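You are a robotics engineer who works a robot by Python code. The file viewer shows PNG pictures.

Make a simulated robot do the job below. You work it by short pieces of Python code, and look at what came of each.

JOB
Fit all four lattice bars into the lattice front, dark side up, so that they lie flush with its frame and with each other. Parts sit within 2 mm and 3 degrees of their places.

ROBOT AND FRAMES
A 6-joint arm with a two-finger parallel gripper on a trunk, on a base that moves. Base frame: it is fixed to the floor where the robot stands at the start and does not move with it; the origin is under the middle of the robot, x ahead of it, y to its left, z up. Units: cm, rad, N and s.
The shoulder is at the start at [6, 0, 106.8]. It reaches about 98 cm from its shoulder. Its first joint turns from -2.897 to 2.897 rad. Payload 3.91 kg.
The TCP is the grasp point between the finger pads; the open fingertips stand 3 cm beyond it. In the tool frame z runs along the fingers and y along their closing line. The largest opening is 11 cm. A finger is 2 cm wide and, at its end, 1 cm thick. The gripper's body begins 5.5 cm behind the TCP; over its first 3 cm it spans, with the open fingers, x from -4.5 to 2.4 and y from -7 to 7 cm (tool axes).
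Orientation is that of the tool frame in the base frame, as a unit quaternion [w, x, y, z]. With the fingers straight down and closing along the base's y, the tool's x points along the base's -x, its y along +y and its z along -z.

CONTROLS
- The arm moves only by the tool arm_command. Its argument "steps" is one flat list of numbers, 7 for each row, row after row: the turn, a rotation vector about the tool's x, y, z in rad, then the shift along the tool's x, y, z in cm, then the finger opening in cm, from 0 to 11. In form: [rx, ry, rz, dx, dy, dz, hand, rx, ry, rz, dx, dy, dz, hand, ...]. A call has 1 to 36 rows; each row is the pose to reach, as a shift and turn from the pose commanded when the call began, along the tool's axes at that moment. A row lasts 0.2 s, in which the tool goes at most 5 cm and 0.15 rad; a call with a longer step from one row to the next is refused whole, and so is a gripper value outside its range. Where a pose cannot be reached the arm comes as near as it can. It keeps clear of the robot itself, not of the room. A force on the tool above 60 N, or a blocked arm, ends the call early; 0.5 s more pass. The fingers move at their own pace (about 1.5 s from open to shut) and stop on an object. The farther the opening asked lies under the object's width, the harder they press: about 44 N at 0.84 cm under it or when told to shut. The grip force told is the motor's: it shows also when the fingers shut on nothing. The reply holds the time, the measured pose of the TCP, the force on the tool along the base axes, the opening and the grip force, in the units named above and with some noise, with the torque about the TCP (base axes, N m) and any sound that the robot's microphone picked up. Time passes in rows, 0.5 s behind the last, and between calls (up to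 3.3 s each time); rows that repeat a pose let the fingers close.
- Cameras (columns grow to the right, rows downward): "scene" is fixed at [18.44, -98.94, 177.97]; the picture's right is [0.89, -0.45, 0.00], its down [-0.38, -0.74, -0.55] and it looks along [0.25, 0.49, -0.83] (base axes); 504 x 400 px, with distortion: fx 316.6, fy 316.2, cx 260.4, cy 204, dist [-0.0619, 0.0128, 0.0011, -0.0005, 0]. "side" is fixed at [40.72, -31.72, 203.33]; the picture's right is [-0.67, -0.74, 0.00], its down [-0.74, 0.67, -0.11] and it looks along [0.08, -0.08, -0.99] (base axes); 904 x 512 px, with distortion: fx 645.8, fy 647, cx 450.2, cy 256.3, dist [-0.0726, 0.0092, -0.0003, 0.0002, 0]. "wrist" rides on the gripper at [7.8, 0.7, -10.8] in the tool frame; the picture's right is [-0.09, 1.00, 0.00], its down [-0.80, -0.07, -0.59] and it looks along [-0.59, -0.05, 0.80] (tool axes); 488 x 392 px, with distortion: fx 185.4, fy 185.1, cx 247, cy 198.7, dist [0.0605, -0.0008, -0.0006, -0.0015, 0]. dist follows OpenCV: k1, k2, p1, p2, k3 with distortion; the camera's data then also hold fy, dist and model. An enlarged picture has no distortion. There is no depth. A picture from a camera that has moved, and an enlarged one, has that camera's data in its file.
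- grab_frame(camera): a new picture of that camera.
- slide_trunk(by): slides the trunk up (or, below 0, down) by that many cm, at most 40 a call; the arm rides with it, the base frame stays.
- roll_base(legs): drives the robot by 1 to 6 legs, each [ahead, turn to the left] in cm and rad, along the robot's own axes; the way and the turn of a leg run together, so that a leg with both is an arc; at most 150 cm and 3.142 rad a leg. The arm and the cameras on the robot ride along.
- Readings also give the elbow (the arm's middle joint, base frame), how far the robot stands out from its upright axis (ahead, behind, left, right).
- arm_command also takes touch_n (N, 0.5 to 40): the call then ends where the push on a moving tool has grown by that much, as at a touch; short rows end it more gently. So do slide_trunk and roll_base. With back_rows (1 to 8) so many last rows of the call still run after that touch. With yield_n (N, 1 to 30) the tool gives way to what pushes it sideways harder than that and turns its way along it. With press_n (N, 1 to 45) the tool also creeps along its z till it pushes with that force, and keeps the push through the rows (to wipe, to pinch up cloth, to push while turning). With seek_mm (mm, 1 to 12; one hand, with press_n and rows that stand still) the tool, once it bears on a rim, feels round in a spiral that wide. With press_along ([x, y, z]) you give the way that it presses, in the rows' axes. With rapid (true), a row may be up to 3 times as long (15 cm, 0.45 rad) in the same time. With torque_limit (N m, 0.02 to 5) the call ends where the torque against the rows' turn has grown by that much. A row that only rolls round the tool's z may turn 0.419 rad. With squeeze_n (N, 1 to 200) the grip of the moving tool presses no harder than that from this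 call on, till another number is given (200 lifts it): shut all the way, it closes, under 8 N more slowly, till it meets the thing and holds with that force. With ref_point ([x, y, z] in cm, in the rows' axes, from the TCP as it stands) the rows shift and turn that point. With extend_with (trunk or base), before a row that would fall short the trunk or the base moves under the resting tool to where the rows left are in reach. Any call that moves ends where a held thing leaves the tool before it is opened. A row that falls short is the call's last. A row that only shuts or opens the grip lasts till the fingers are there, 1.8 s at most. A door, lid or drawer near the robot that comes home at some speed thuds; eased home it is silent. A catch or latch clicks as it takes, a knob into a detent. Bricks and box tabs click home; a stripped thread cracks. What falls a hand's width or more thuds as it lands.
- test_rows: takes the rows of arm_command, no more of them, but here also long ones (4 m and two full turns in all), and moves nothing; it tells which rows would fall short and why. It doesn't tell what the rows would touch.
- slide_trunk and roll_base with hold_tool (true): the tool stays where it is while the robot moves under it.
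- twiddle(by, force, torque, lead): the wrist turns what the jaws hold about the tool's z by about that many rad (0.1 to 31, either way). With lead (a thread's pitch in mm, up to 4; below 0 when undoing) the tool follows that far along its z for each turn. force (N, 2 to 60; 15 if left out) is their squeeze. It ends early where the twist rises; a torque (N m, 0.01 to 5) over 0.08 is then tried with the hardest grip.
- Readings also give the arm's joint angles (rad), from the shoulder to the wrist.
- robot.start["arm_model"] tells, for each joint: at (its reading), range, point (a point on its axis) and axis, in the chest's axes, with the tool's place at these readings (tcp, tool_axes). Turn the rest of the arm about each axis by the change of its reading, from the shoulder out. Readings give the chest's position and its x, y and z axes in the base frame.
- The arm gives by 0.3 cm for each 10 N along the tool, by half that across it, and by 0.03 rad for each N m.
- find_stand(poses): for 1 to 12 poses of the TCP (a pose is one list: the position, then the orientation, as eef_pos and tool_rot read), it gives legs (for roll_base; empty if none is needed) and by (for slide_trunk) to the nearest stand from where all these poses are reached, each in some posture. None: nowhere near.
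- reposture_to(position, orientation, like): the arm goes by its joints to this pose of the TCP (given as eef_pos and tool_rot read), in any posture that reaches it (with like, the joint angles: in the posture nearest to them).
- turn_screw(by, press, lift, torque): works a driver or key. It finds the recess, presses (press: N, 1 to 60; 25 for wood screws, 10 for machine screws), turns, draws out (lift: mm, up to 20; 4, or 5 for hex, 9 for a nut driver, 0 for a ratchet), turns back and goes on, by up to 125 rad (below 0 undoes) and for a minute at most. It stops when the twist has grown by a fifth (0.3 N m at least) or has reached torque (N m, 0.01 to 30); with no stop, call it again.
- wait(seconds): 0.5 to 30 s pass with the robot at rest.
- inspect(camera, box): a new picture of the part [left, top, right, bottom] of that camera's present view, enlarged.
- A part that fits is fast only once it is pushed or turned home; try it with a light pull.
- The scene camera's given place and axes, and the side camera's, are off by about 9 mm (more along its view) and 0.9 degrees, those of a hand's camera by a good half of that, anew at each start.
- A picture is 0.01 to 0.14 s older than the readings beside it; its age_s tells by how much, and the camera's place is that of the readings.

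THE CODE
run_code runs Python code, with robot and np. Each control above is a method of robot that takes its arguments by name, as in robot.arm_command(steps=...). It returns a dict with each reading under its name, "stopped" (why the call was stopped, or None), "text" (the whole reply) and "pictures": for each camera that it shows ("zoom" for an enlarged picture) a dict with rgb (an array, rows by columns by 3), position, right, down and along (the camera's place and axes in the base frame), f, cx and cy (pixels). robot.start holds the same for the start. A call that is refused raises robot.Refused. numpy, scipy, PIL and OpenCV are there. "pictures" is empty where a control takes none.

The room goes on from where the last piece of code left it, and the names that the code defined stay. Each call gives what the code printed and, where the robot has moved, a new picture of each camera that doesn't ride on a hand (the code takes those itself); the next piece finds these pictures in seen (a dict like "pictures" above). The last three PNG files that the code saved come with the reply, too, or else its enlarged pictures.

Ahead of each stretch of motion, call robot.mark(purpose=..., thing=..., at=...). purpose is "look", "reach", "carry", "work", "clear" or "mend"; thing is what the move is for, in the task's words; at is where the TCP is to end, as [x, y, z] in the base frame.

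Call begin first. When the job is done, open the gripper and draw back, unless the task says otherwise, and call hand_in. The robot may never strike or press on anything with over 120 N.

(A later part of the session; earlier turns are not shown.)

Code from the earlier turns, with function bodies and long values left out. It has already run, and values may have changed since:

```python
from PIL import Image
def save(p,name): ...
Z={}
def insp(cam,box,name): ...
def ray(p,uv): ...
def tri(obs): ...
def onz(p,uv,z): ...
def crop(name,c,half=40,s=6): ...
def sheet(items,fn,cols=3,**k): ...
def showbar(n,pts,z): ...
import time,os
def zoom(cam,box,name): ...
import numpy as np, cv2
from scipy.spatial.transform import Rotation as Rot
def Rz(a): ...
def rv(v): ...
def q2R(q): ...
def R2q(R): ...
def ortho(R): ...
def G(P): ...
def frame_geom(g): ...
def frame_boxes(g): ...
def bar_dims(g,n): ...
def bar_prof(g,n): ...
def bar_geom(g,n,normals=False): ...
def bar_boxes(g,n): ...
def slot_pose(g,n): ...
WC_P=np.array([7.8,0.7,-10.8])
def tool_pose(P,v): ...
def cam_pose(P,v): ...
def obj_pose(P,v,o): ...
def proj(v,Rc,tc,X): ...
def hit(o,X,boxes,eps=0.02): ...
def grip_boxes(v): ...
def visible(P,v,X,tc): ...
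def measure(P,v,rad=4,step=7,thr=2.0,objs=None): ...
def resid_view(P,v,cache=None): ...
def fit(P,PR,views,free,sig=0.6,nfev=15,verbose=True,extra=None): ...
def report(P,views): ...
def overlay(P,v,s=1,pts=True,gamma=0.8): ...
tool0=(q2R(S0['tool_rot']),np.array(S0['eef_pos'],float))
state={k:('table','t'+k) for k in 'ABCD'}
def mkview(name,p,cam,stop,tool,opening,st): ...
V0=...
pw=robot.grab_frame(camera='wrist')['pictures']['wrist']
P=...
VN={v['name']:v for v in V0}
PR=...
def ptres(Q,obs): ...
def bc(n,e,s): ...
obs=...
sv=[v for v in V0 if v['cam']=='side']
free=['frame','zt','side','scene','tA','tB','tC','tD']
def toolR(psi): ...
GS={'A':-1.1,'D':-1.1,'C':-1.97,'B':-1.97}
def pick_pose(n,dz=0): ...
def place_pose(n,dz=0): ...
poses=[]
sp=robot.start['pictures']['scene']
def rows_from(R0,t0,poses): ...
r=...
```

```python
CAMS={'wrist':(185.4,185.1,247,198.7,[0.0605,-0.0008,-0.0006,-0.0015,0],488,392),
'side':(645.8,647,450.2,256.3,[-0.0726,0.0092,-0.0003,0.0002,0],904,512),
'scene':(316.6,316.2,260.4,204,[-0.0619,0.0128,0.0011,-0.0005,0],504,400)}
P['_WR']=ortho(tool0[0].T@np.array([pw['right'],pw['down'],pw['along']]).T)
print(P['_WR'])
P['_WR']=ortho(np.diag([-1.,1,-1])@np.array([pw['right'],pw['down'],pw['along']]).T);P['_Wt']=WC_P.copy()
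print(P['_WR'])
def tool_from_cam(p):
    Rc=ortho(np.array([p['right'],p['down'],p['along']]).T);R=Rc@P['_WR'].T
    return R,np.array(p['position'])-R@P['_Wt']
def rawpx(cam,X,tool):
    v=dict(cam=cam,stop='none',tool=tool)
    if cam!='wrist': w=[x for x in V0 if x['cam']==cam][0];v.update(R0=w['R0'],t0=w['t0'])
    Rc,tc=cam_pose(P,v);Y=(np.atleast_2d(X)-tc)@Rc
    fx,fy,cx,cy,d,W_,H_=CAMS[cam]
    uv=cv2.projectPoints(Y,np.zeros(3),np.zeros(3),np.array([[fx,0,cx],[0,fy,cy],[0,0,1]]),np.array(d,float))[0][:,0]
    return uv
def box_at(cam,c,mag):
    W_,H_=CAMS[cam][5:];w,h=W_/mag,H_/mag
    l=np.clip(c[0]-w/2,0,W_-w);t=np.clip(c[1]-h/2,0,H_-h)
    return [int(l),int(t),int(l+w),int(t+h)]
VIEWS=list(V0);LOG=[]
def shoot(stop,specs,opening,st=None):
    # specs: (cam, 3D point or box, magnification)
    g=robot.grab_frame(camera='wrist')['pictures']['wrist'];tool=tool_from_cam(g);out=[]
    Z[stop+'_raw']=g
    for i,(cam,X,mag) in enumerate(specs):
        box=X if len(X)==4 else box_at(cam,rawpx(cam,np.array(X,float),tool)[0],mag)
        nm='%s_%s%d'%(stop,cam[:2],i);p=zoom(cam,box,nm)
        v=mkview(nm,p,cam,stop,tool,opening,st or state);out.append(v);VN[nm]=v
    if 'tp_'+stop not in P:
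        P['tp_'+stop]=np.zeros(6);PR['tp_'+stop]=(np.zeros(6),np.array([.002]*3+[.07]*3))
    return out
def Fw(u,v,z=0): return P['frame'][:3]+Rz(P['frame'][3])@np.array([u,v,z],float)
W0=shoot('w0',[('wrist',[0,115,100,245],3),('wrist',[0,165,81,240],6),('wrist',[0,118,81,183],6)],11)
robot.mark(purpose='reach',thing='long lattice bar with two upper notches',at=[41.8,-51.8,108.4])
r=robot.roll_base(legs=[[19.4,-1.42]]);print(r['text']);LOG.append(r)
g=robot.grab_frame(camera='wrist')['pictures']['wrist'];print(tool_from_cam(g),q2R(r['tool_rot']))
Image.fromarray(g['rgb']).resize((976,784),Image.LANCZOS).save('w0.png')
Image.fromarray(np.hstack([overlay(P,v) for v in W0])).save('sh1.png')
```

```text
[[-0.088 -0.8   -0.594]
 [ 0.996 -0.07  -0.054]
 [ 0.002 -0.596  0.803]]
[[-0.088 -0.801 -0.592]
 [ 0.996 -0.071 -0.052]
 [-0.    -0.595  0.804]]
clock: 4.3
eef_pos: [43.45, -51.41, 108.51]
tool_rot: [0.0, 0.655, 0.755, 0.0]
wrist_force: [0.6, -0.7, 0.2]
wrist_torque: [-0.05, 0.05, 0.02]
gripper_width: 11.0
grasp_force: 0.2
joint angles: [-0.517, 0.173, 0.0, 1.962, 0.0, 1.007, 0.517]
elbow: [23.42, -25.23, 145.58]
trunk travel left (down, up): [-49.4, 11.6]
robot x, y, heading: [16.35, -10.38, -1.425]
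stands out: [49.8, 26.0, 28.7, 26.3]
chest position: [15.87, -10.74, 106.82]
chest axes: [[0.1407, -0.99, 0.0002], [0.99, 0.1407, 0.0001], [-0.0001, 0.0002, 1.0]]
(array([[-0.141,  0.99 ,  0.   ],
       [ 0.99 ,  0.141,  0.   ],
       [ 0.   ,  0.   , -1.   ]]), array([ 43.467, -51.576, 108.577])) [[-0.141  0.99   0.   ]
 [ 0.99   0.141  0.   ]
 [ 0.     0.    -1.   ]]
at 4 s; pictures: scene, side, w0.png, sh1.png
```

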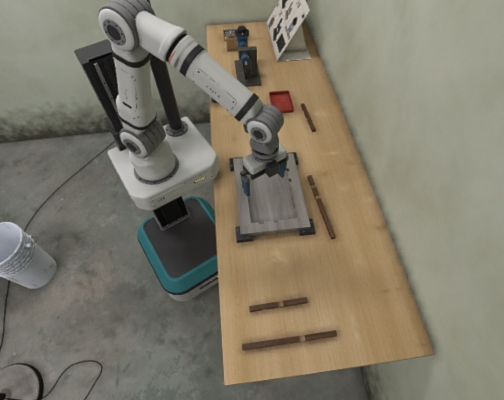

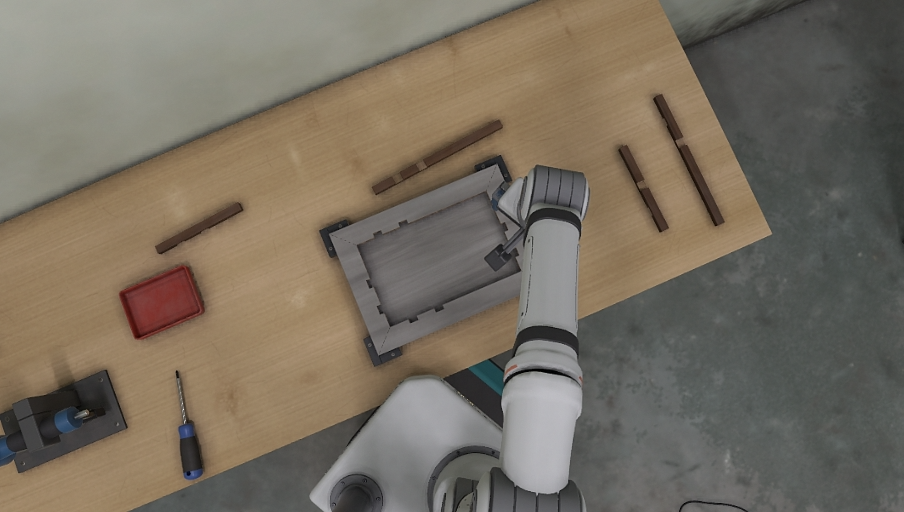

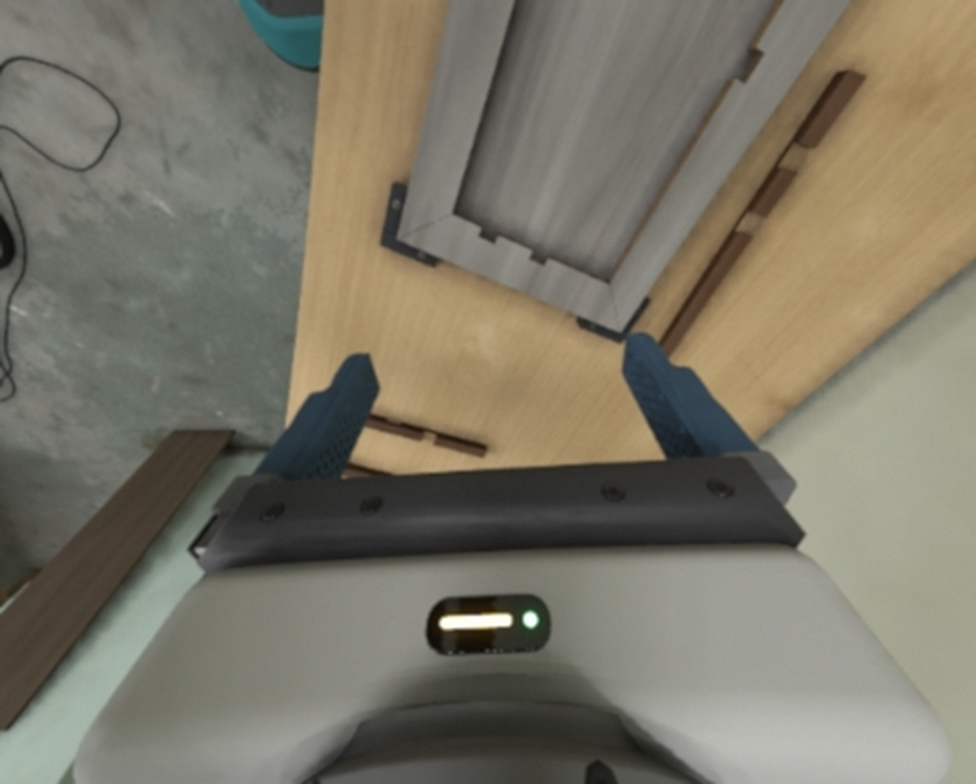

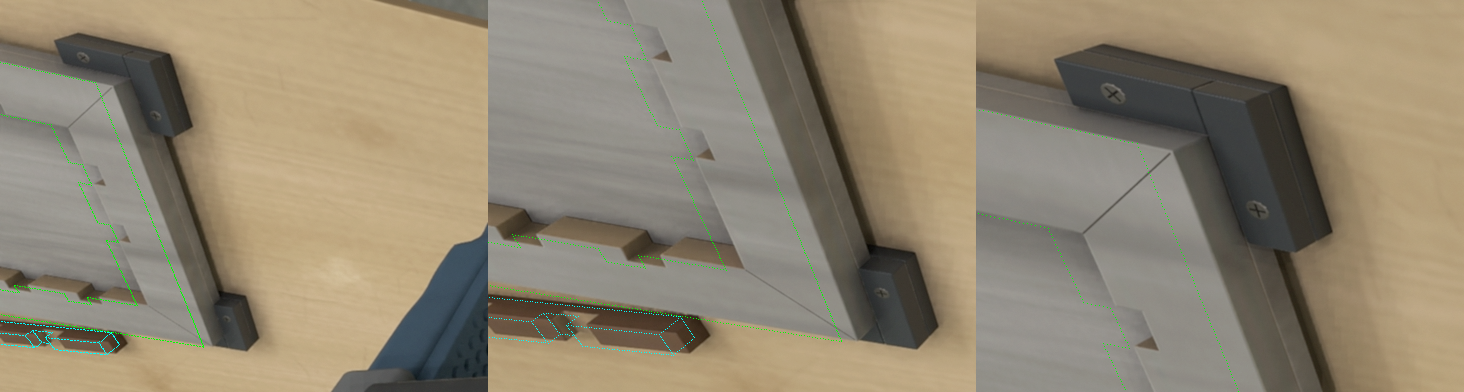

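```python
W1=shoot('w1',[('wrist',[185,60,347,190],3),('wrist',[300,0,462,131],3),('wrist',[210,90,291,155],6),('wrist',[170,185,251,250],6),('wrist',[200,0,362,131],3)],11)
Image.fromarray(np.vstack([np.hstack([overlay(P,v) for v in W1[:3]]),np.hstack([overlay(P,v) for v in W1[3:]+W0[1:2]])])).save('sh1.png')
FG=[zoom('wrist',[140,160,221,225],'fingL'),zoom('wrist',[290,155,371,220],'fingR')]
Image.fromarray(np.hstack([p['rgb'] for p in FG])).resize((1464,588),Image.LANCZOS).save('sh2.png')
```

```text
at 4 s; pictures: sh1.png, sh2.png
```

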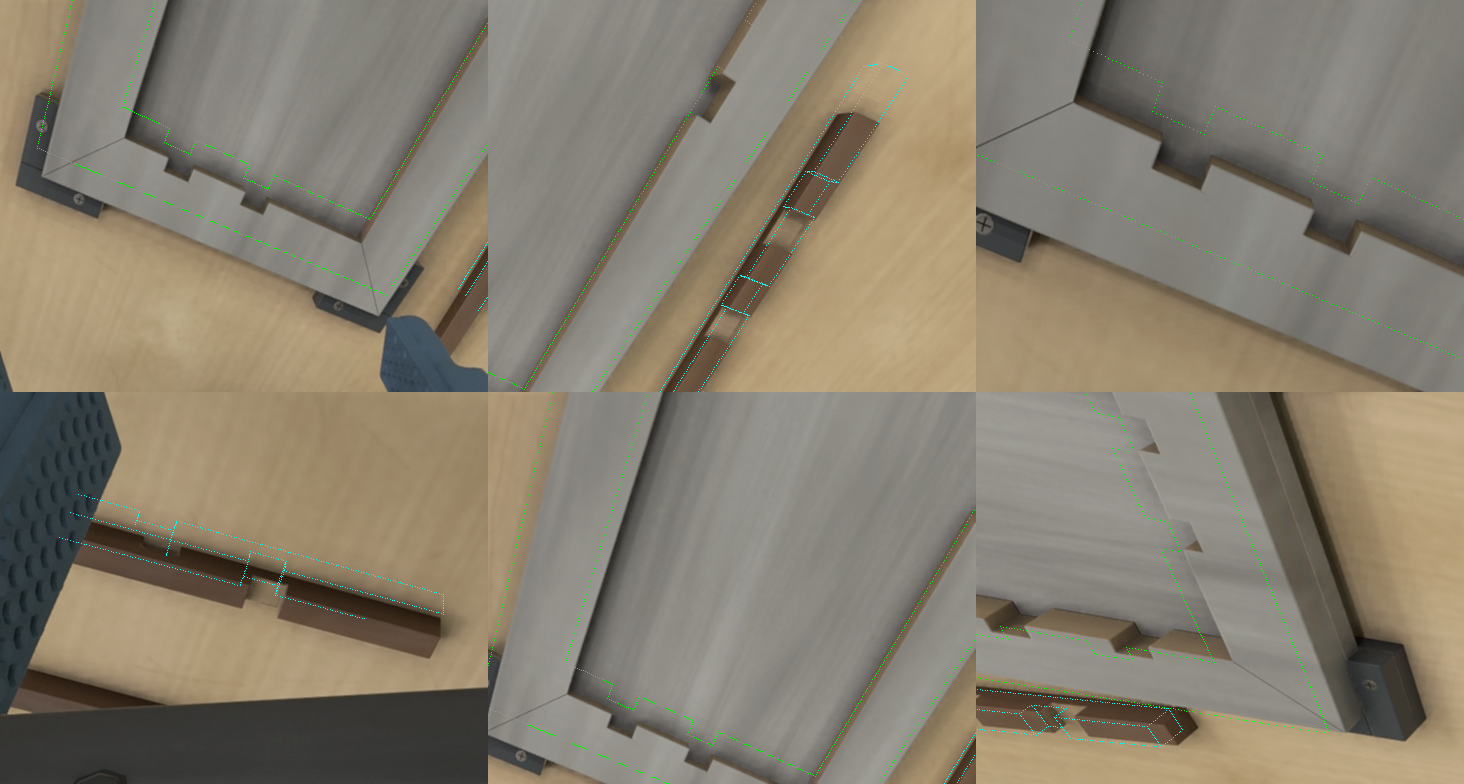

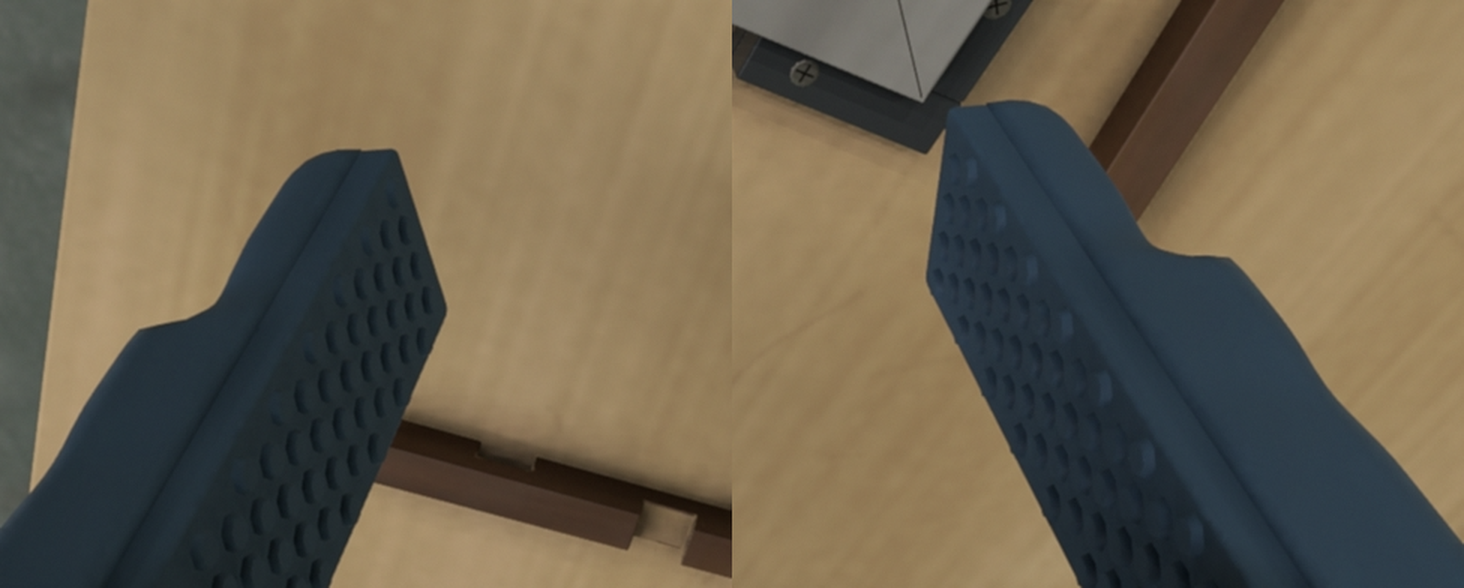

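```python
PR['side']=(np.zeros(6),np.array([.012]*3+[.8,.8,1.]));PR['scene']=(np.zeros(6),np.array([.012]*3+[.8,.8,1.]));PR['wrist']=(np.zeros(6),np.array([.007]*3+[.4]*3))
P['fing']=np.array([0.9,5.5,3.0,0.]);PR['fing']=(P['fing'].copy(),np.array([.15,.06,.06,.03]))
def fingres(Q):
    Rc=Q['_WR']@rv(Q['wrist'][:3]);tc=Q['_Wt']+Q['wrist'][3:];a,o,z,x0=Q['fing'];out=[]
    for p,X,uv in [(FG[0],(x0+a,-o,z),(397,151)),(FG[0],(x0-a,-o,z),(446,311)),(FG[1],(x0+a,o,z),(217,110)),(FG[1],(x0-a,o,z),(195,283))]:
        out.append((proj(p,Rc,tc,np.array(X))[0]-((np.array(uv)+.5)/1.5-.5))/2.)
    return np.concatenate(out)
obs=[(W1[0],'F',lambda g:(g['U'],0,0),(125,138)),(W1[0],'F',lambda g:(g['U'],g['V'],0),(361,242)),(W1[1],'A',bc('A',-1,1),(391,124)),(W1[3],'C',bc('C',1,-1),(431,267)),
(W0[1],'F',lambda g:(0,g['V'],0),(255,267)),(W0[2],'F',(0,0,0),(107,234))]
base=['frame','zt','side','scene','wrist','tA','tB','tC','tD','geo','bias_F','bias_b','fing']
print(fingres(P)*2)
t=time.time()
fit(P,PR,V0,base+['tp_w0','tp_w1'],extra=lambda Q:np.r_[ptres(Q,obs),fingres(Q)],verbose=False,nfev=30)
print(ptres(P,obs)*2,fingres(P)*2)
VIEWS=V0+W0+W1
for rad in (4,2):
    for v in VIEWS: measure(P,v,rad=rad)
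    SD=fit(P,PR,VIEWS,base+['tp_w0','tp_w1'],verbose=rad==2,extra=fingres,nfev=30)
report(P,VIEWS);print(time.time()-t,fingres(P)*2)
Image.fromarray(np.vstack([np.hstack([overlay(P,v) for v in W1[:3]]),np.hstack([overlay(P,v) for v in W1[3:]+W0[1:2]])])).save('sh1.png')
```

```text
[-28.371 -29.292 -24.42  -28.12    7.955 -36.861   6.796 -36.002]
[ 0.054 -0.509  0.65   1.128 -0.003 -0.134 -0.147 -1.197  0.247  0.783 -0.368 -0.36 ] [-0.866  0.215  0.785  0.262  0.262  0.168 -0.192 -0.541]
frame [48.2481, -24.6738, 82.7479, -1.9104] +- [0.0751, 0.0857, 0.1946, 0.0016]
zt [79.6992] +- [0.1996]
side [0.0015, 0.0055, 0.0063, -0.1893, -0.2702, -0.2207] +- [0.001, 0.0006, 0.0016, 0.1186, 0.1176, 0.1809]
scene [-0.0086, -0.0031, -0.0056, -0.6957, -1.8625, 1.826] +- [0.0005, 0.0012, 0.0014, 0.1623, 0.1989, 0.1665]
wrist [0.0064, -0.0003, -0.0036, 0.6689, -0.0805, -0.3891] +- [0.0015, 0.0017, 0.0016, 0.0867, 0.0321, 0.1435]
tA [66.6293, -53.33, -1.8118] +- [0.0947, 0.1435, 0.0017]
tB [87.5485, -9.7437, -1.8194] +- [0.1495, 0.1141, 0.0018]
tC [34.9664, -78.8231, -0.3048] +- [0.1, 0.1611, 0.0017]
tD [33.0166, -89.6652, 2.8131] +- [0.1153, 0.1801, 0.0017]
geo [26.6455, 16.6321, 3.9915, 1.6741, 0.832, 4.5102, 9.7116, 3.7142, 8.923, 1.3101, 1.5907, 0.0352, 1.6701] +- [0.0541, 0.0343, 0.0103, 0.0084, 0.0034, 0.0113, 0.0206, 0.0096, 0.0189, 0.0139, 0.0094, 0.006, 0.0151]
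bias_F [0.1304] +- [0.073]
bias_b [0.0521] +- [0.1073]
fing [0.9445, 5.4988, 3.0145, 0.0062] +- [0.0187, 0.0505, 0.0592, 0.0297]
tp_w0 [-0.0001, -0.0005, -0.0003, -0.01, -0.0307, 0.0311] +- [0.0015, 0.0015, 0.0013, 0.0673, 0.069, 0.0597]
tp_w1 [-0.0003, 0.0009, 0.001, 0.017, 0.047, -0.039] +- [0.0015, 0.0015, 0.0014, 0.0668, 0.0682, 0.0594]
f1 191 mad 0.15 in1 0.99 | f2 194 mad 0.08 in1 0.97 | f3 140 mad 0.05 in1 1.00 | f4 194 mad 0.15 in1 1.00 | A6 145 mad 0.38 in1 1.00 | B6 119 mad 0.21 in1 1.00 | C6 222 mad 0.07 in1 1.00 | D6a 168 mad 0.09 in1 0.99 | D6b 132 mad 0.12 in1 1.00 | s_f1 204 mad 0.15 in1 1.00 | s_f2 209 mad 0.16 in1 1.00 | s_c1 189 mad 0.11 in1 1.00 | s_c2 175 mad 0.10 in1 0.99 | s_a1 189 mad 0.12 in1 1.00 | s_b1 49 mad 0.07 in1 1.00 | w0_wr0 135 mad 0.08 in1 0.99 | w0_wr1 170 mad 0.12 in1 0.99 | w0_wr2 67 mad 0.24 in1 0.99 | w1_wr0 162 mad 0.14 in1 1.00 | w1_wr1 165 mad 0.12 in1 1.00 | w1_wr2 92 mad 0.09 in1 1.00 | w1_wr3 78 mad 0.15 in1 0.99 | w1_wr4 153 mad 0.13 in1 1.00 | 
21.175442695617676 [-0.793  0.753  0.99   0.883  0.37  -0.14  -0.44  -1.011]
at 4 s; pictures: sh1.png
```

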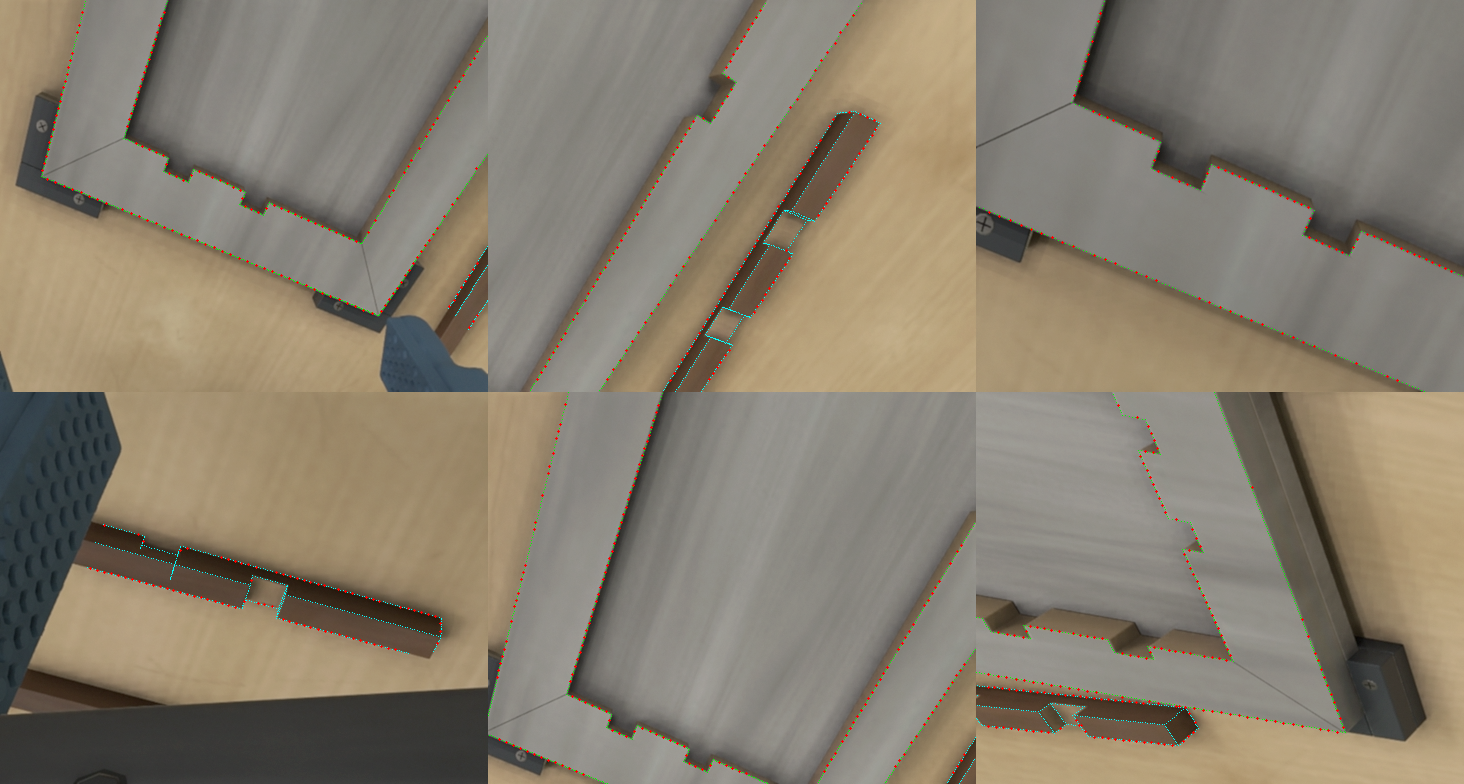

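```python
from scipy.spatial.transform import Slerp
from scipy.interpolate import CubicSpline
def psi_of(R): return np.arctan2(R[1,0],R[0,0])
def wrap(a): return (a+np.pi)%(2*np.pi)-np.pi
def now_tool():
    g=robot.grab_frame(camera='wrist')['pictures']['wrist'];return tool_from_cam(g)
CMD=[*now_tool(),11.]
def brief(r):
    print({k:r.get(k) for k in ('stopped','clock','eef_pos','tool_rot','wrist_force','wrist_torque','gripper_width','grasp_force','joint angles','chest position')})
    extra=[l for l in r['text'].split('\n') if l.split(':')[0] not in ('clock','eef_pos','tool_rot','wrist_force','wrist_torque','gripper_width','grasp_force','joint angles','elbow','trunk travel left (down, up)','robot x, y, heading','stands out','chest position','chest axes')]
    if extra: print(extra)
def send(poses,test=False,**k):
    st=rows_from(CMD[0],CMD[1],poses)
    if test: return robot.test_rows(steps=st)
    r=robot.arm_command(steps=st,**k);LOG.append(r)
    CMD[0],CMD[1],CMD[2]=poses[-1][0],np.array(poses[-1][1],float),poses[-1][2]
    brief(r);return r
def bez(ctrl,n=400):
    c=np.array(ctrl,float);s=np.linspace(0,1,n)[:,None,None];c=np.repeat(c[None],n,0)
    while c.shape[1]>1: c=c[:,:-1]*(1-s)+c[:,1:]*s
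    return c[:,0]
def flow(ctrl,R1,h1,vmax=4.0,wmax=0.13,rspan=(0,1),hspan=(0,1),nmin=3):
    R0,t0,h0=CMD;C=bez([t0]+list(ctrl));s=np.r_[0,np.cumsum(np.linalg.norm(np.diff(C,axis=0),axis=1))];L=s[-1]
    w=Rot.from_matrix(R0.T@R1).as_rotvec()
    for n in range(nmin,37):
        u=np.arange(n+1)/n;a=0.28
        e=np.where(u<a,u*u/(2*a),np.where(u>1-a,1-a-(1-u)**2/(2*a),u-a/2))/(1-a)
        T=np.stack([np.interp(e*L,s,C[:,i]) for i in range(3)],1)
        er=np.clip((e-rspan[0])/(rspan[1]-rspan[0]),0,1);eh=np.clip((e-hspan[0])/(hspan[1]-hspan[0]),0,1)
        if np.linalg.norm(np.diff(T,axis=0),axis=1).max()<=vmax and np.diff(er).max()*np.linalg.norm(w)<=wmax: break
    return [(R0@rv(w*er[i]),T[i],float(h0+(h1-h0)*eh[i])) for i in range(1,n+1)]
up=np.array([0,0,1.])
R,t=pick_pose('A',4.5)
ps=flow([t+up*9,t],R,4.2,rspan=(0,.9),hspan=(0,.7))
print(len(ps),send(ps,test=True)['text'])
robot.mark(purpose='reach',thing='long lattice bar with two upper notches',at=[float(x) for x in pick_pose('A')[1]])
r=send(ps)
tl=now_tool();print(tl[1]-CMD[1],Rot.from_matrix(tl[0]@CMD[0].T).as_rotvec())
def Bw(n,s,t=0,z=0,st=None,tool=None,stop='none'):
    R,p=obj_pose(P,dict(state=st or state,tool=tool or now_tool(),stop=stop),n);return p+R@np.array([s,t,z],float)
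W2=shoot('w2',[('wrist',Bw('A',-10),3),('wrist',Bw('A',-3),3),('wrist',Bw('A',6),3),('wrist',Fw(12,17),3),('wrist',Fw(26,13),3),('wrist',Fw(24,3),3)],4.2)
Image.fromarray(Z['w2_raw']['rgb']).resize((976,784),Image.LANCZOS).save('w0.png')
def show(vs,fn='sh1.png',cols=3,**k):
    ims=[overlay(P,v,**k) for v in vs];h=max(i.shape[0] for i in ims);w=max(i.shape[1] for i in ims)
    ims=[np.pad(i,((0,h-i.shape[0]),(0,w-i.shape[1]),(0,0))) for i in ims]
    while len(ims)%cols: ims.append(ims[0]*0)
    Image.fromarray(np.vstack([np.hstack(ims[i:i+cols]) for i in range(0,len(ims),cols)])).save(fn)
show(W2)
```

```text
12 every row is in reach
{'stopped': None, 'clock': 7.0, 'eef_pos': [67.12, -51.88, 87.4], 'tool_rot': [-0.001, 0.788, 0.615, -0.001], 'wrist_force': [0.3, 0.0, -0.3], 'wrist_torque': [-0.01, 0.02, -0.01], 'gripper_width': 4.2, 'grasp_force': 0.1, 'joint angles': [-0.82, 0.836, 0.0, 1.504, -0.003, 0.805, 1.21], 'chest position': [15.9, -10.78, 106.82]}
["joints allow a turn about the tool's z of: [1.745, -4.189]"]
[ 0.167  0.419 -0.194] [-0.001  0.002 -0.003]
at 7 s; pictures: scene, side, w0.png, sh1.png
```

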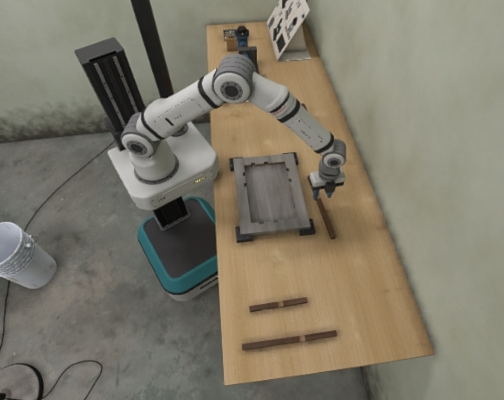

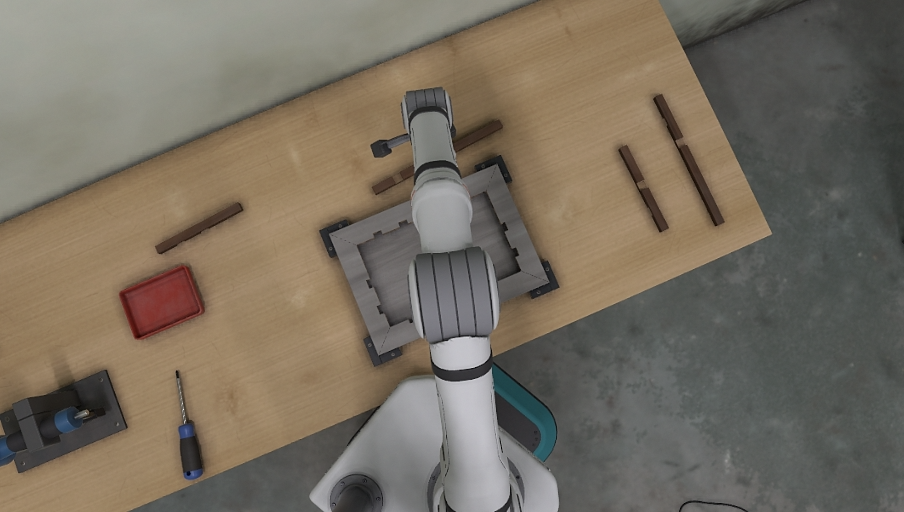

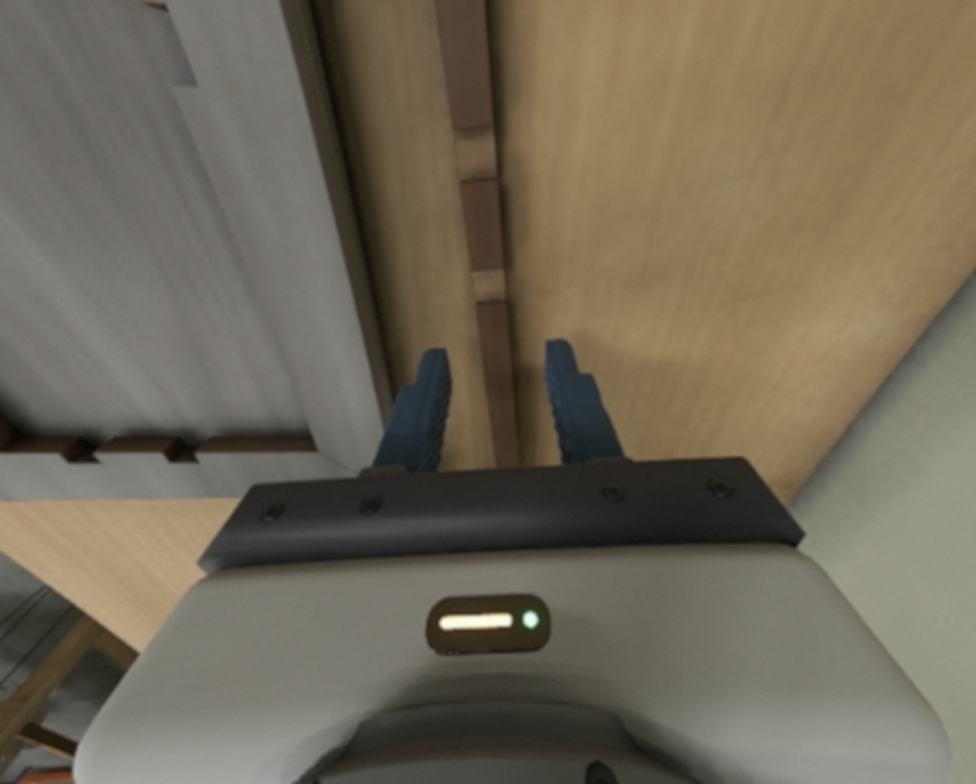

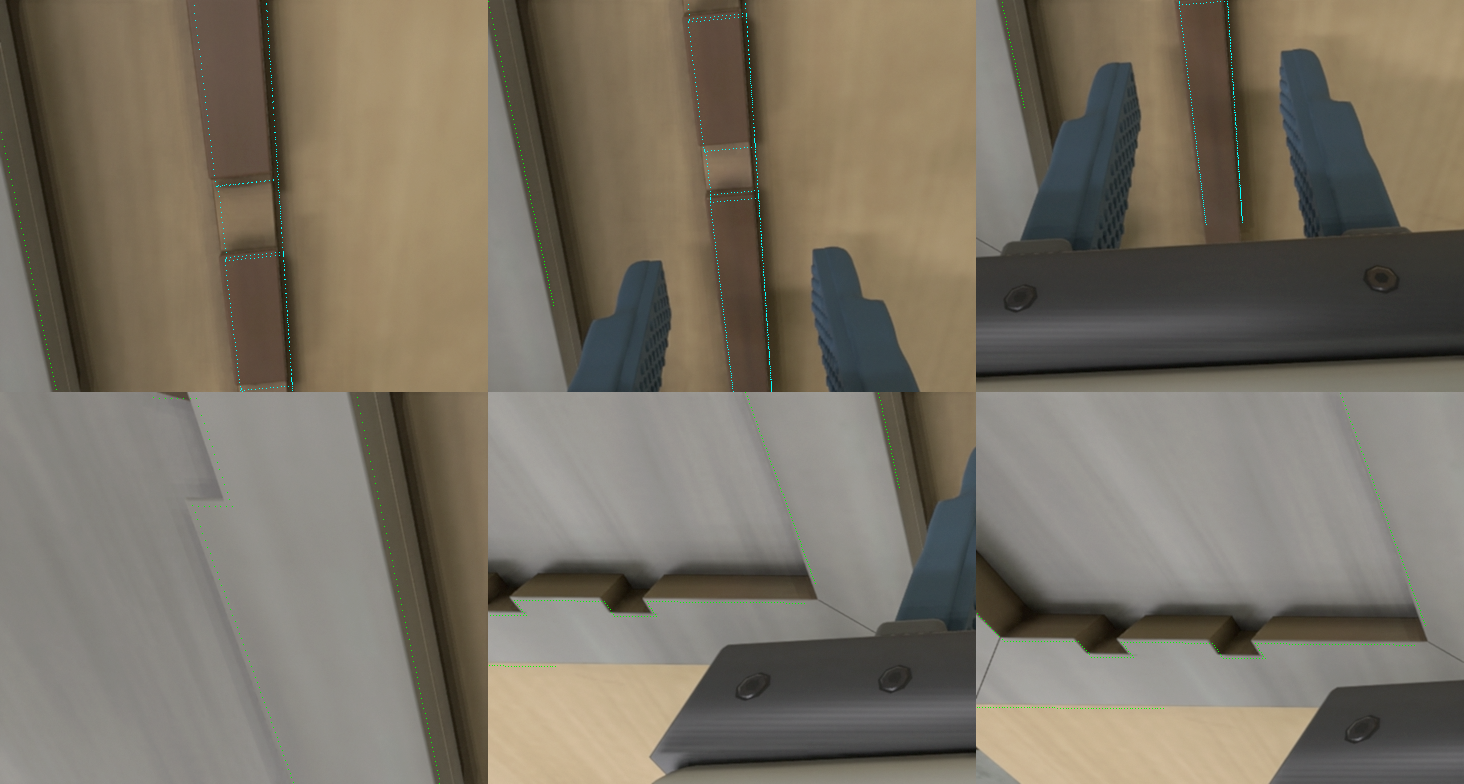

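```python
TPS=np.array([.002]*3+[.12]*3)
for k in ('tp_w0','tp_w1','tp_w2'): PR[k]=(np.zeros(6),TPS)
def track(vs,free,rads=(10,6,3,2),verbose=True):
    for rad in rads:
        for v in vs: measure(P,v,rad=rad)
        SD=fit(P,PR,vs,free,sig=max(.5,rad/4),verbose=verbose and rad==rads[-1],nfev=20)
    if verbose: report(P,vs)
    return SD
track(W2,['tp_w2'])
VIEWS+=W2
SD=fit(P,PR,VIEWS,base+['tp_w0','tp_w1','tp_w2'],extra=fingres,nfev=20)
report(P,W2);show(W2)
def true_tool(stop,vs): return tool_pose(P,vs[0])
tl=true_tool('w2',W2);print(tl[1],tl[1]-CMD[1],Rot.from_matrix(tl[0]@CMD[0].T).as_rotvec())
print(pick_pose('A')[1])
```

```text
tp_w2 [0.0001, 0.0011, 0.001, 0.1333, -0.1691, 0.092] +- [0.0006, 0.0008, 0.0003, 0.0034, 0.0078, 0.0108]
w2_wr0 82 mad 0.19 in1 1.00 | w2_wr1 75 mad 0.23 in1 0.96 | w2_wr2 27 mad 0.46 in1 0.96 | w2_wr3 72 mad 0.12 in1 0.99 | w2_wr4 75 mad 0.14 in1 0.84 | w2_wr5 89 mad 0.19 in1 0.80 | 
frame [48.2055, -24.6026, 82.7857, -1.9098] +- [0.0746, 0.088, 0.1731, 0.0018]
zt [79.7366] +- [0.1769]
side [0.0017, 0.0052, 0.0057, -0.2448, -0.1899, -0.4968] +- [0.0009, 0.0006, 0.0018, 0.1192, 0.1189, 0.2213]
scene [-0.0086, -0.0035, -0.0061, -0.6103, -1.6168, 1.6177] +- [0.0005, 0.0013, 0.0016, 0.1824, 0.1862, 0.1968]
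wrist [0.0069, 0.0, -0.0037, 0.6702, -0.0858, -0.4076] +- [0.0013, 0.0016, 0.0016, 0.0805, 0.0303, 0.1362]
tA [66.5637, -53.1741, -1.8109] +- [0.0868, 0.1238, 0.0019]
tB [87.4029, -9.6825, -1.8188] +- [0.126, 0.1205, 0.002]
tC [34.9942, -78.6224, -0.3043] +- [0.1171, 0.1427, 0.0019]
tD [33.0568, -89.438, 2.8137] +- [0.1344, 0.1603, 0.0019]
geo [26.5784, 16.5921, 3.9781, 1.6733, 0.8298, 4.4986, 9.6879, 3.7055, 8.8996, 1.3065, 1.5855, 0.0358, 1.6697] +- [0.0541, 0.0342, 0.0099, 0.008, 0.0032, 0.0111, 0.0203, 0.0096, 0.0189, 0.0136, 0.009, 0.0058, 0.0138]
bias_F [0.1437] +- [0.0697]
bias_b [0.0636] +- [0.1054]
fing [0.9451, 5.5036, 3.0132, 0.0062] +- [0.0185, 0.0478, 0.0592, 0.0295]
tp_w0 [-0.0005, -0.0008, -0.0006, -0.0381, -0.0689, 0.0159] +- [0.0013, 0.0014, 0.0012, 0.1077, 0.1101, 0.0839]
tp_w1 [-0.0001, 0.0006, 0.0006, 0.0039, 0.1502, -0.1135] +- [0.0013, 0.0013, 0.0012, 0.0819, 0.083, 0.0764]
tp_w2 [0.0002, 0.0006, 0.0006, 0.054, -0.041, 0.0817] +- [0.0013, 0.0014, 0.0012, 0.0927, 0.0851, 0.0773]
w2_wr0 82 mad 0.14 in1 1.00 | w2_wr1 75 mad 0.15 in1 0.96 | w2_wr2 27 mad 0.36 in1 0.96 | w2_wr3 72 mad 0.10 in1 0.99 | w2_wr4 75 mad 0.12 in1 0.84 | w2_wr5 89 mad 0.18 in1 0.80 | 
[ 67.113 -51.883  87.387] [ 0.221  0.379 -0.112] [-0.001  0.002 -0.004]
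[ 66.825 -52.106  83.037]
at 7 s; pictures: sh1.png
```

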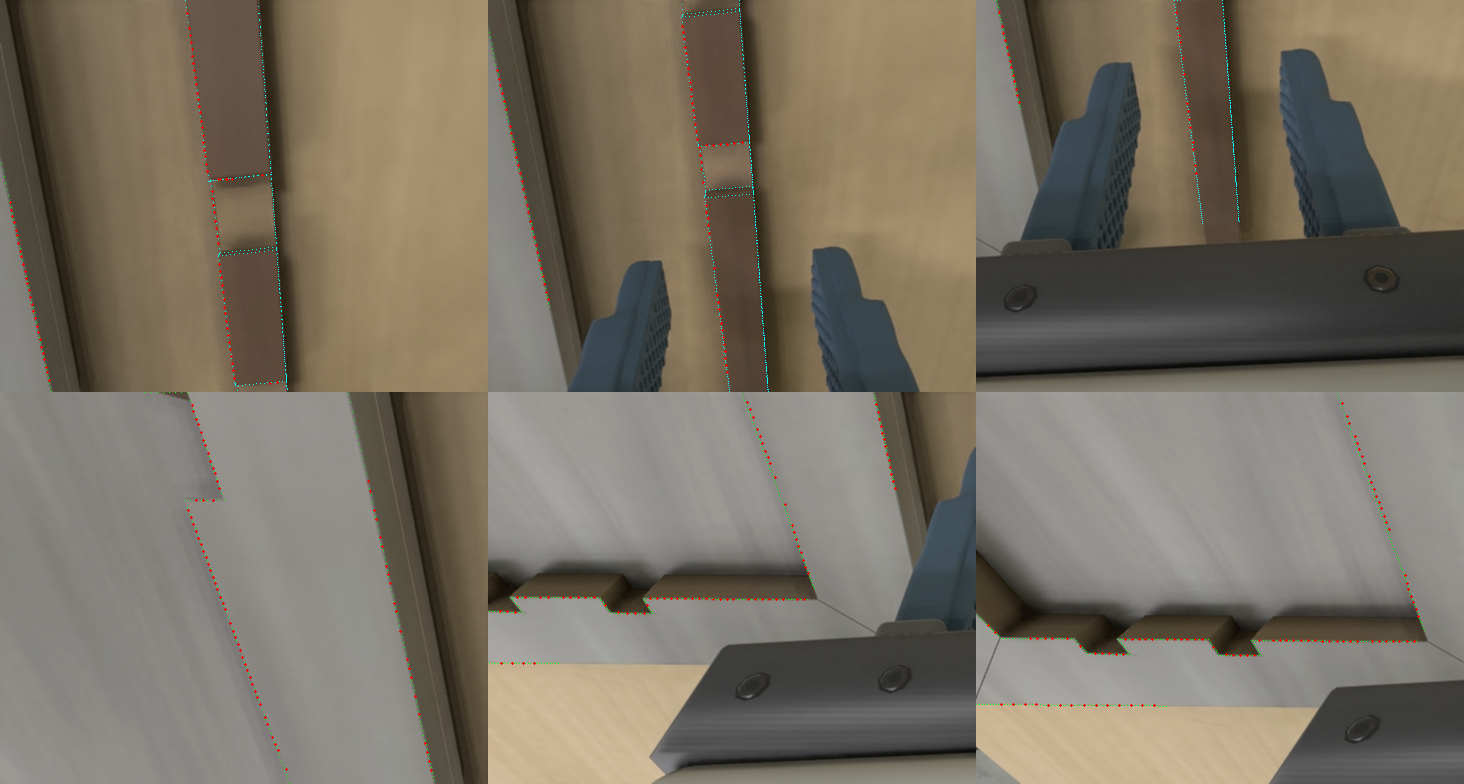

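```python
def sync(tl): CMD[0],CMD[1]=tl[0].copy(),tl[1].copy()
sync(tl)
R,t=pick_pose('A')
ps=flow([t+up*1.5,t],R,3.6,vmax=1.5,nmin=4)
ps+=[(R,t,3.6),(R,t,0.)]
r=send(ps)
sth=dict(state,A=('held','hA'));P['hA']=np.array([0,0,0,GS['A'],0,2.0])
PR['hA']=(P['hA'].copy(),np.array([.02,.02,.02,.3,.1,.3]))
W3=shoot('w3',[('wrist',Bw('A',-9.5),4),('wrist',Bw('A',-4),4),('wrist',Bw('A',2),4),('wrist',Fw(15,18),3),('wrist',Fw(26,13),3),('wrist',Fw(24,3),3)],r['gripper_width'],sth)
PR['tp_w3']=(np.zeros(6),TPS)
show(W3)
Image.fromarray(Z['w3_raw']['rgb']).resize((976,784),Image.LANCZOS).save('w0.png')
```

```text
{'stopped': None, 'clock': 9.4, 'eef_pos': [66.81, -52.38, 83.04], 'tool_rot': [-0.001, 0.787, 0.617, -0.001], 'wrist_force': [-0.2, -0.1, 2.5], 'wrist_torque': [0.24, -0.04, 0.03], 'gripper_width': 1.46, 'grasp_force': 43.7, 'joint angles': [-0.812, 0.908, 0.0, 1.503, -0.003, 0.735, 1.196], 'chest position': [15.88, -10.77, 106.83]}
['mean force: [0.48, 0.17, 0.92]', "joints allow a turn about the tool's z of: [1.745, -4.189]"]
at 9 s; pictures: scene, side, sh1.png, w0.png
```

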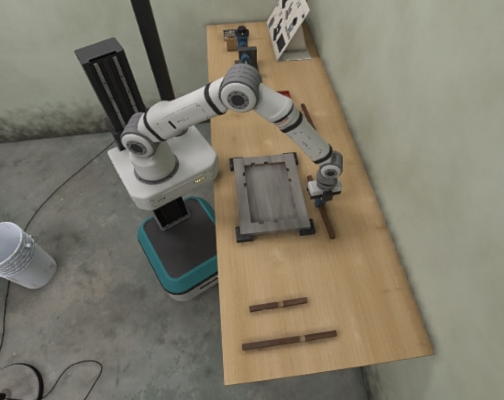

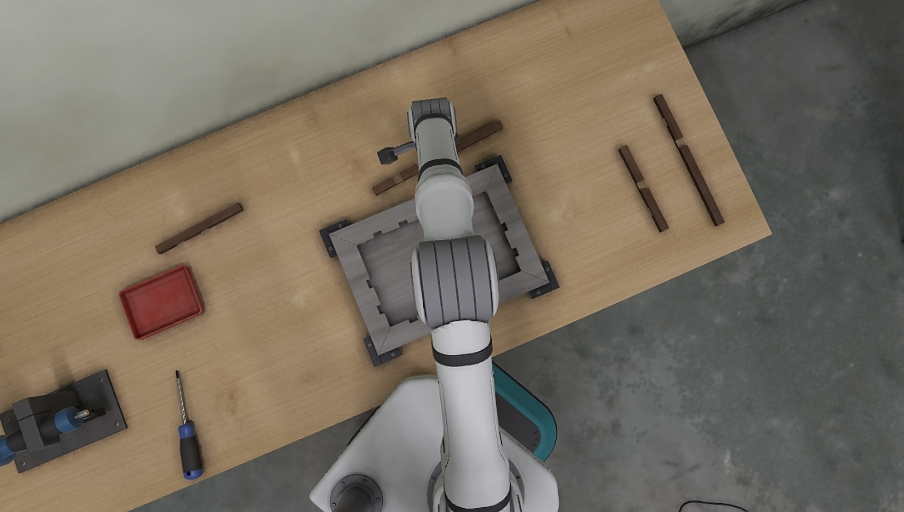

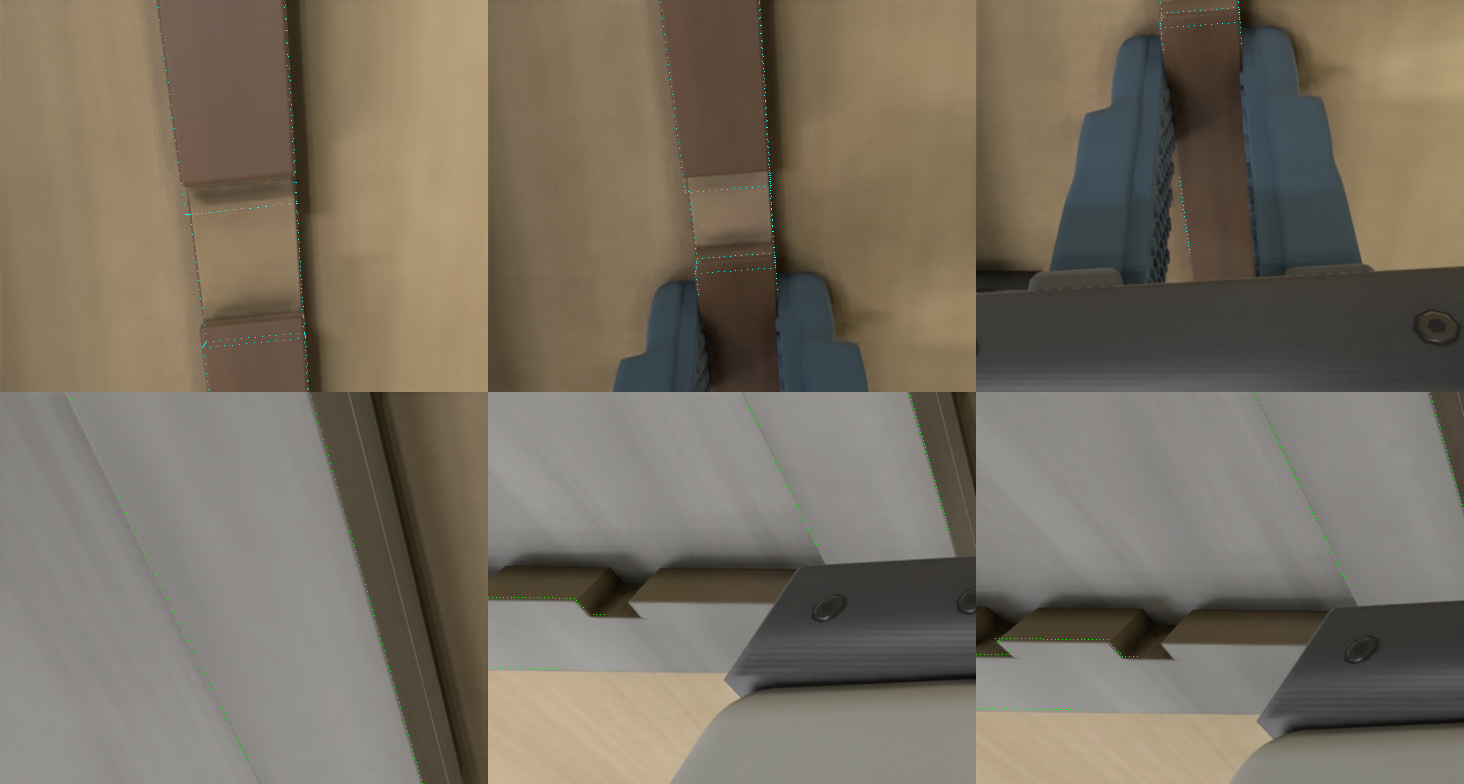

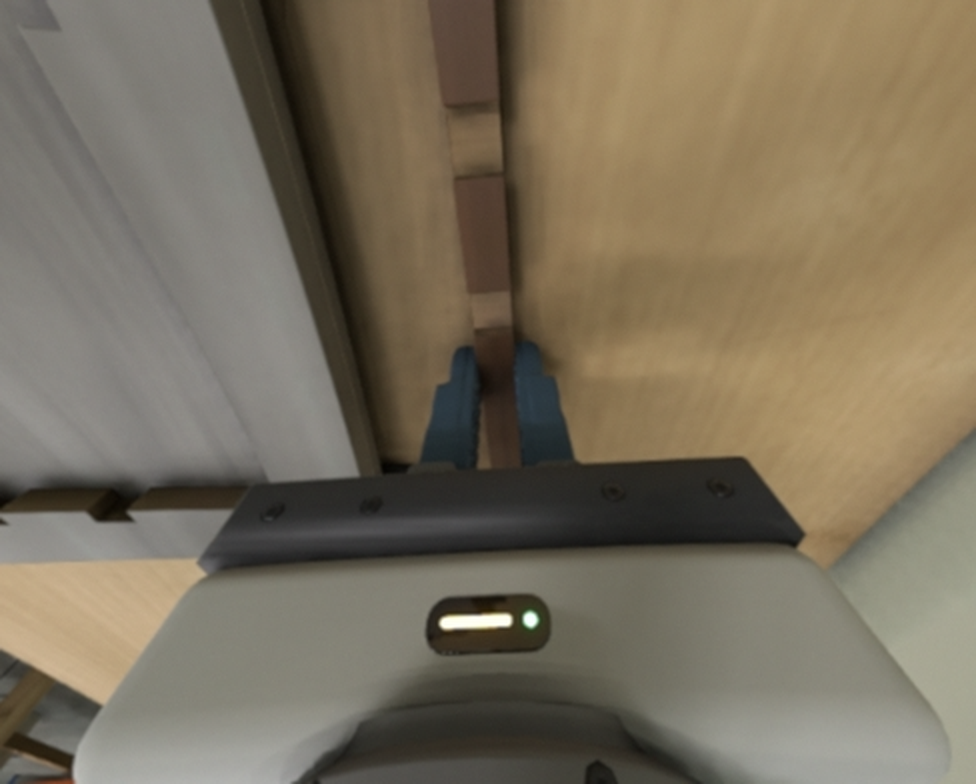

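```python
P['hA'][3]+=0.38
track(W3,['tp_w3','hA'],rads=(8,5,3,2))
tl=true_tool('w3',W3);print(tl[1],tl[1]-CMD[1],Rot.from_matrix(tl[0]@CMD[0].T).as_rotvec(),Rot.from_matrix(tl[0]@toolR(psi_of(tl[0])).T).as_rotvec())
Rb,tb=obj_pose(P,W3[0],'A');print(tb,psi_of(Rb),P['tA'],P['zt']+G(P)['h'],Rb[2])
AM=robot.start['arm_model']
def fk(q,cp,ca):
    R=np.array(AM['tool_axes']).T;t=np.array(AM['tcp'],float)
    for i in range(6,-1,-1):
        a=np.array(AM['axis'][i],float)
        if np.linalg.norm(a)<.5: continue
        Q=rv(a/np.linalg.norm(a)*(q[i]-AM['at'][i]));p=np.array(AM['point'][i]);R=Q@R;t=p+Q@(t-p)
    C=np.array(ca).T;return C@R,np.array(cp)+C@t
for r in LOG:
    R,t=fk(r['joint angles'],r['chest position'],r['chest axes']);print(t,r['eef_pos'],psi_of(R),psi_of(q2R(r['tool_rot'])),r['chest axes'])
print(now_tool()[1],now_tool()[1],W3[0]['tool'][1])
show(W3)
```

```text
tp_w3 [-0.0005, -0.0009, 0.0005, 0.0262, 0.0859, -0.0395] +- [0.0013, 0.0012, 0.0009, 0.0198, 0.0271, 0.0308]
hA [-0.0058, 0.0252, -0.0057, -0.4706, 0.048, 1.1556] +- [0.005, 0.0129, 0.0012, 0.0191, 0.0105, 0.1048]
w3_wr0 46 mad 0.14 in1 0.98 | w3_wr1 44 mad 0.13 in1 0.95 | w3_wr2 1 mad 0.08 in1 1.00 | w3_wr3 33 mad 0.09 in1 1.00 | w3_wr4 29 mad 0.09 in1 1.00 | w3_wr5 38 mad 0.10 in1 1.00 | 
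[ 66.69  -52.3    82.983] [-0.136 -0.195 -0.053] [-0.     0.003  0.001] [-0.     0.003 -0.   ]
[ 66.622 -52.769  81.828] -1.815594718578625 [ 66.564 -53.174  -1.811] [81.043] [-0.024 -0.009  1.   ]
[ 43.554 -51.38  108.51 ] [43.45, -51.41, 108.51] 1.7120720802856135 1.712403191934714 [[0.1407, -0.99, 0.0002], [0.99, 0.1407, 0.0001], [-0.0001, 0.0002, 1.0]]
[ 67.06 -51.81  87.32] [67.12, -51.88, 87.4] 1.3252598379190592 1.3254210316145985 [[0.1418, -0.9899, -0.0002], [0.9899, 0.1418, -0.0001], [0.0002, -0.0001, 1.0]]
[ 66.69  -52.155  82.95 ] [66.81, -52.38, 83.04] 1.3313065271394247 1.3298047209147172 [[0.1417, -0.9899, -0.0001], [0.9899, 0.1417, 0.0001], [0.0, -0.0001, 1.0]]
[ 66.663 -52.386  83.023] [ 66.663 -52.386  83.023] [ 66.663 -52.386  83.023]
at 9 s; pictures: sh1.png
```

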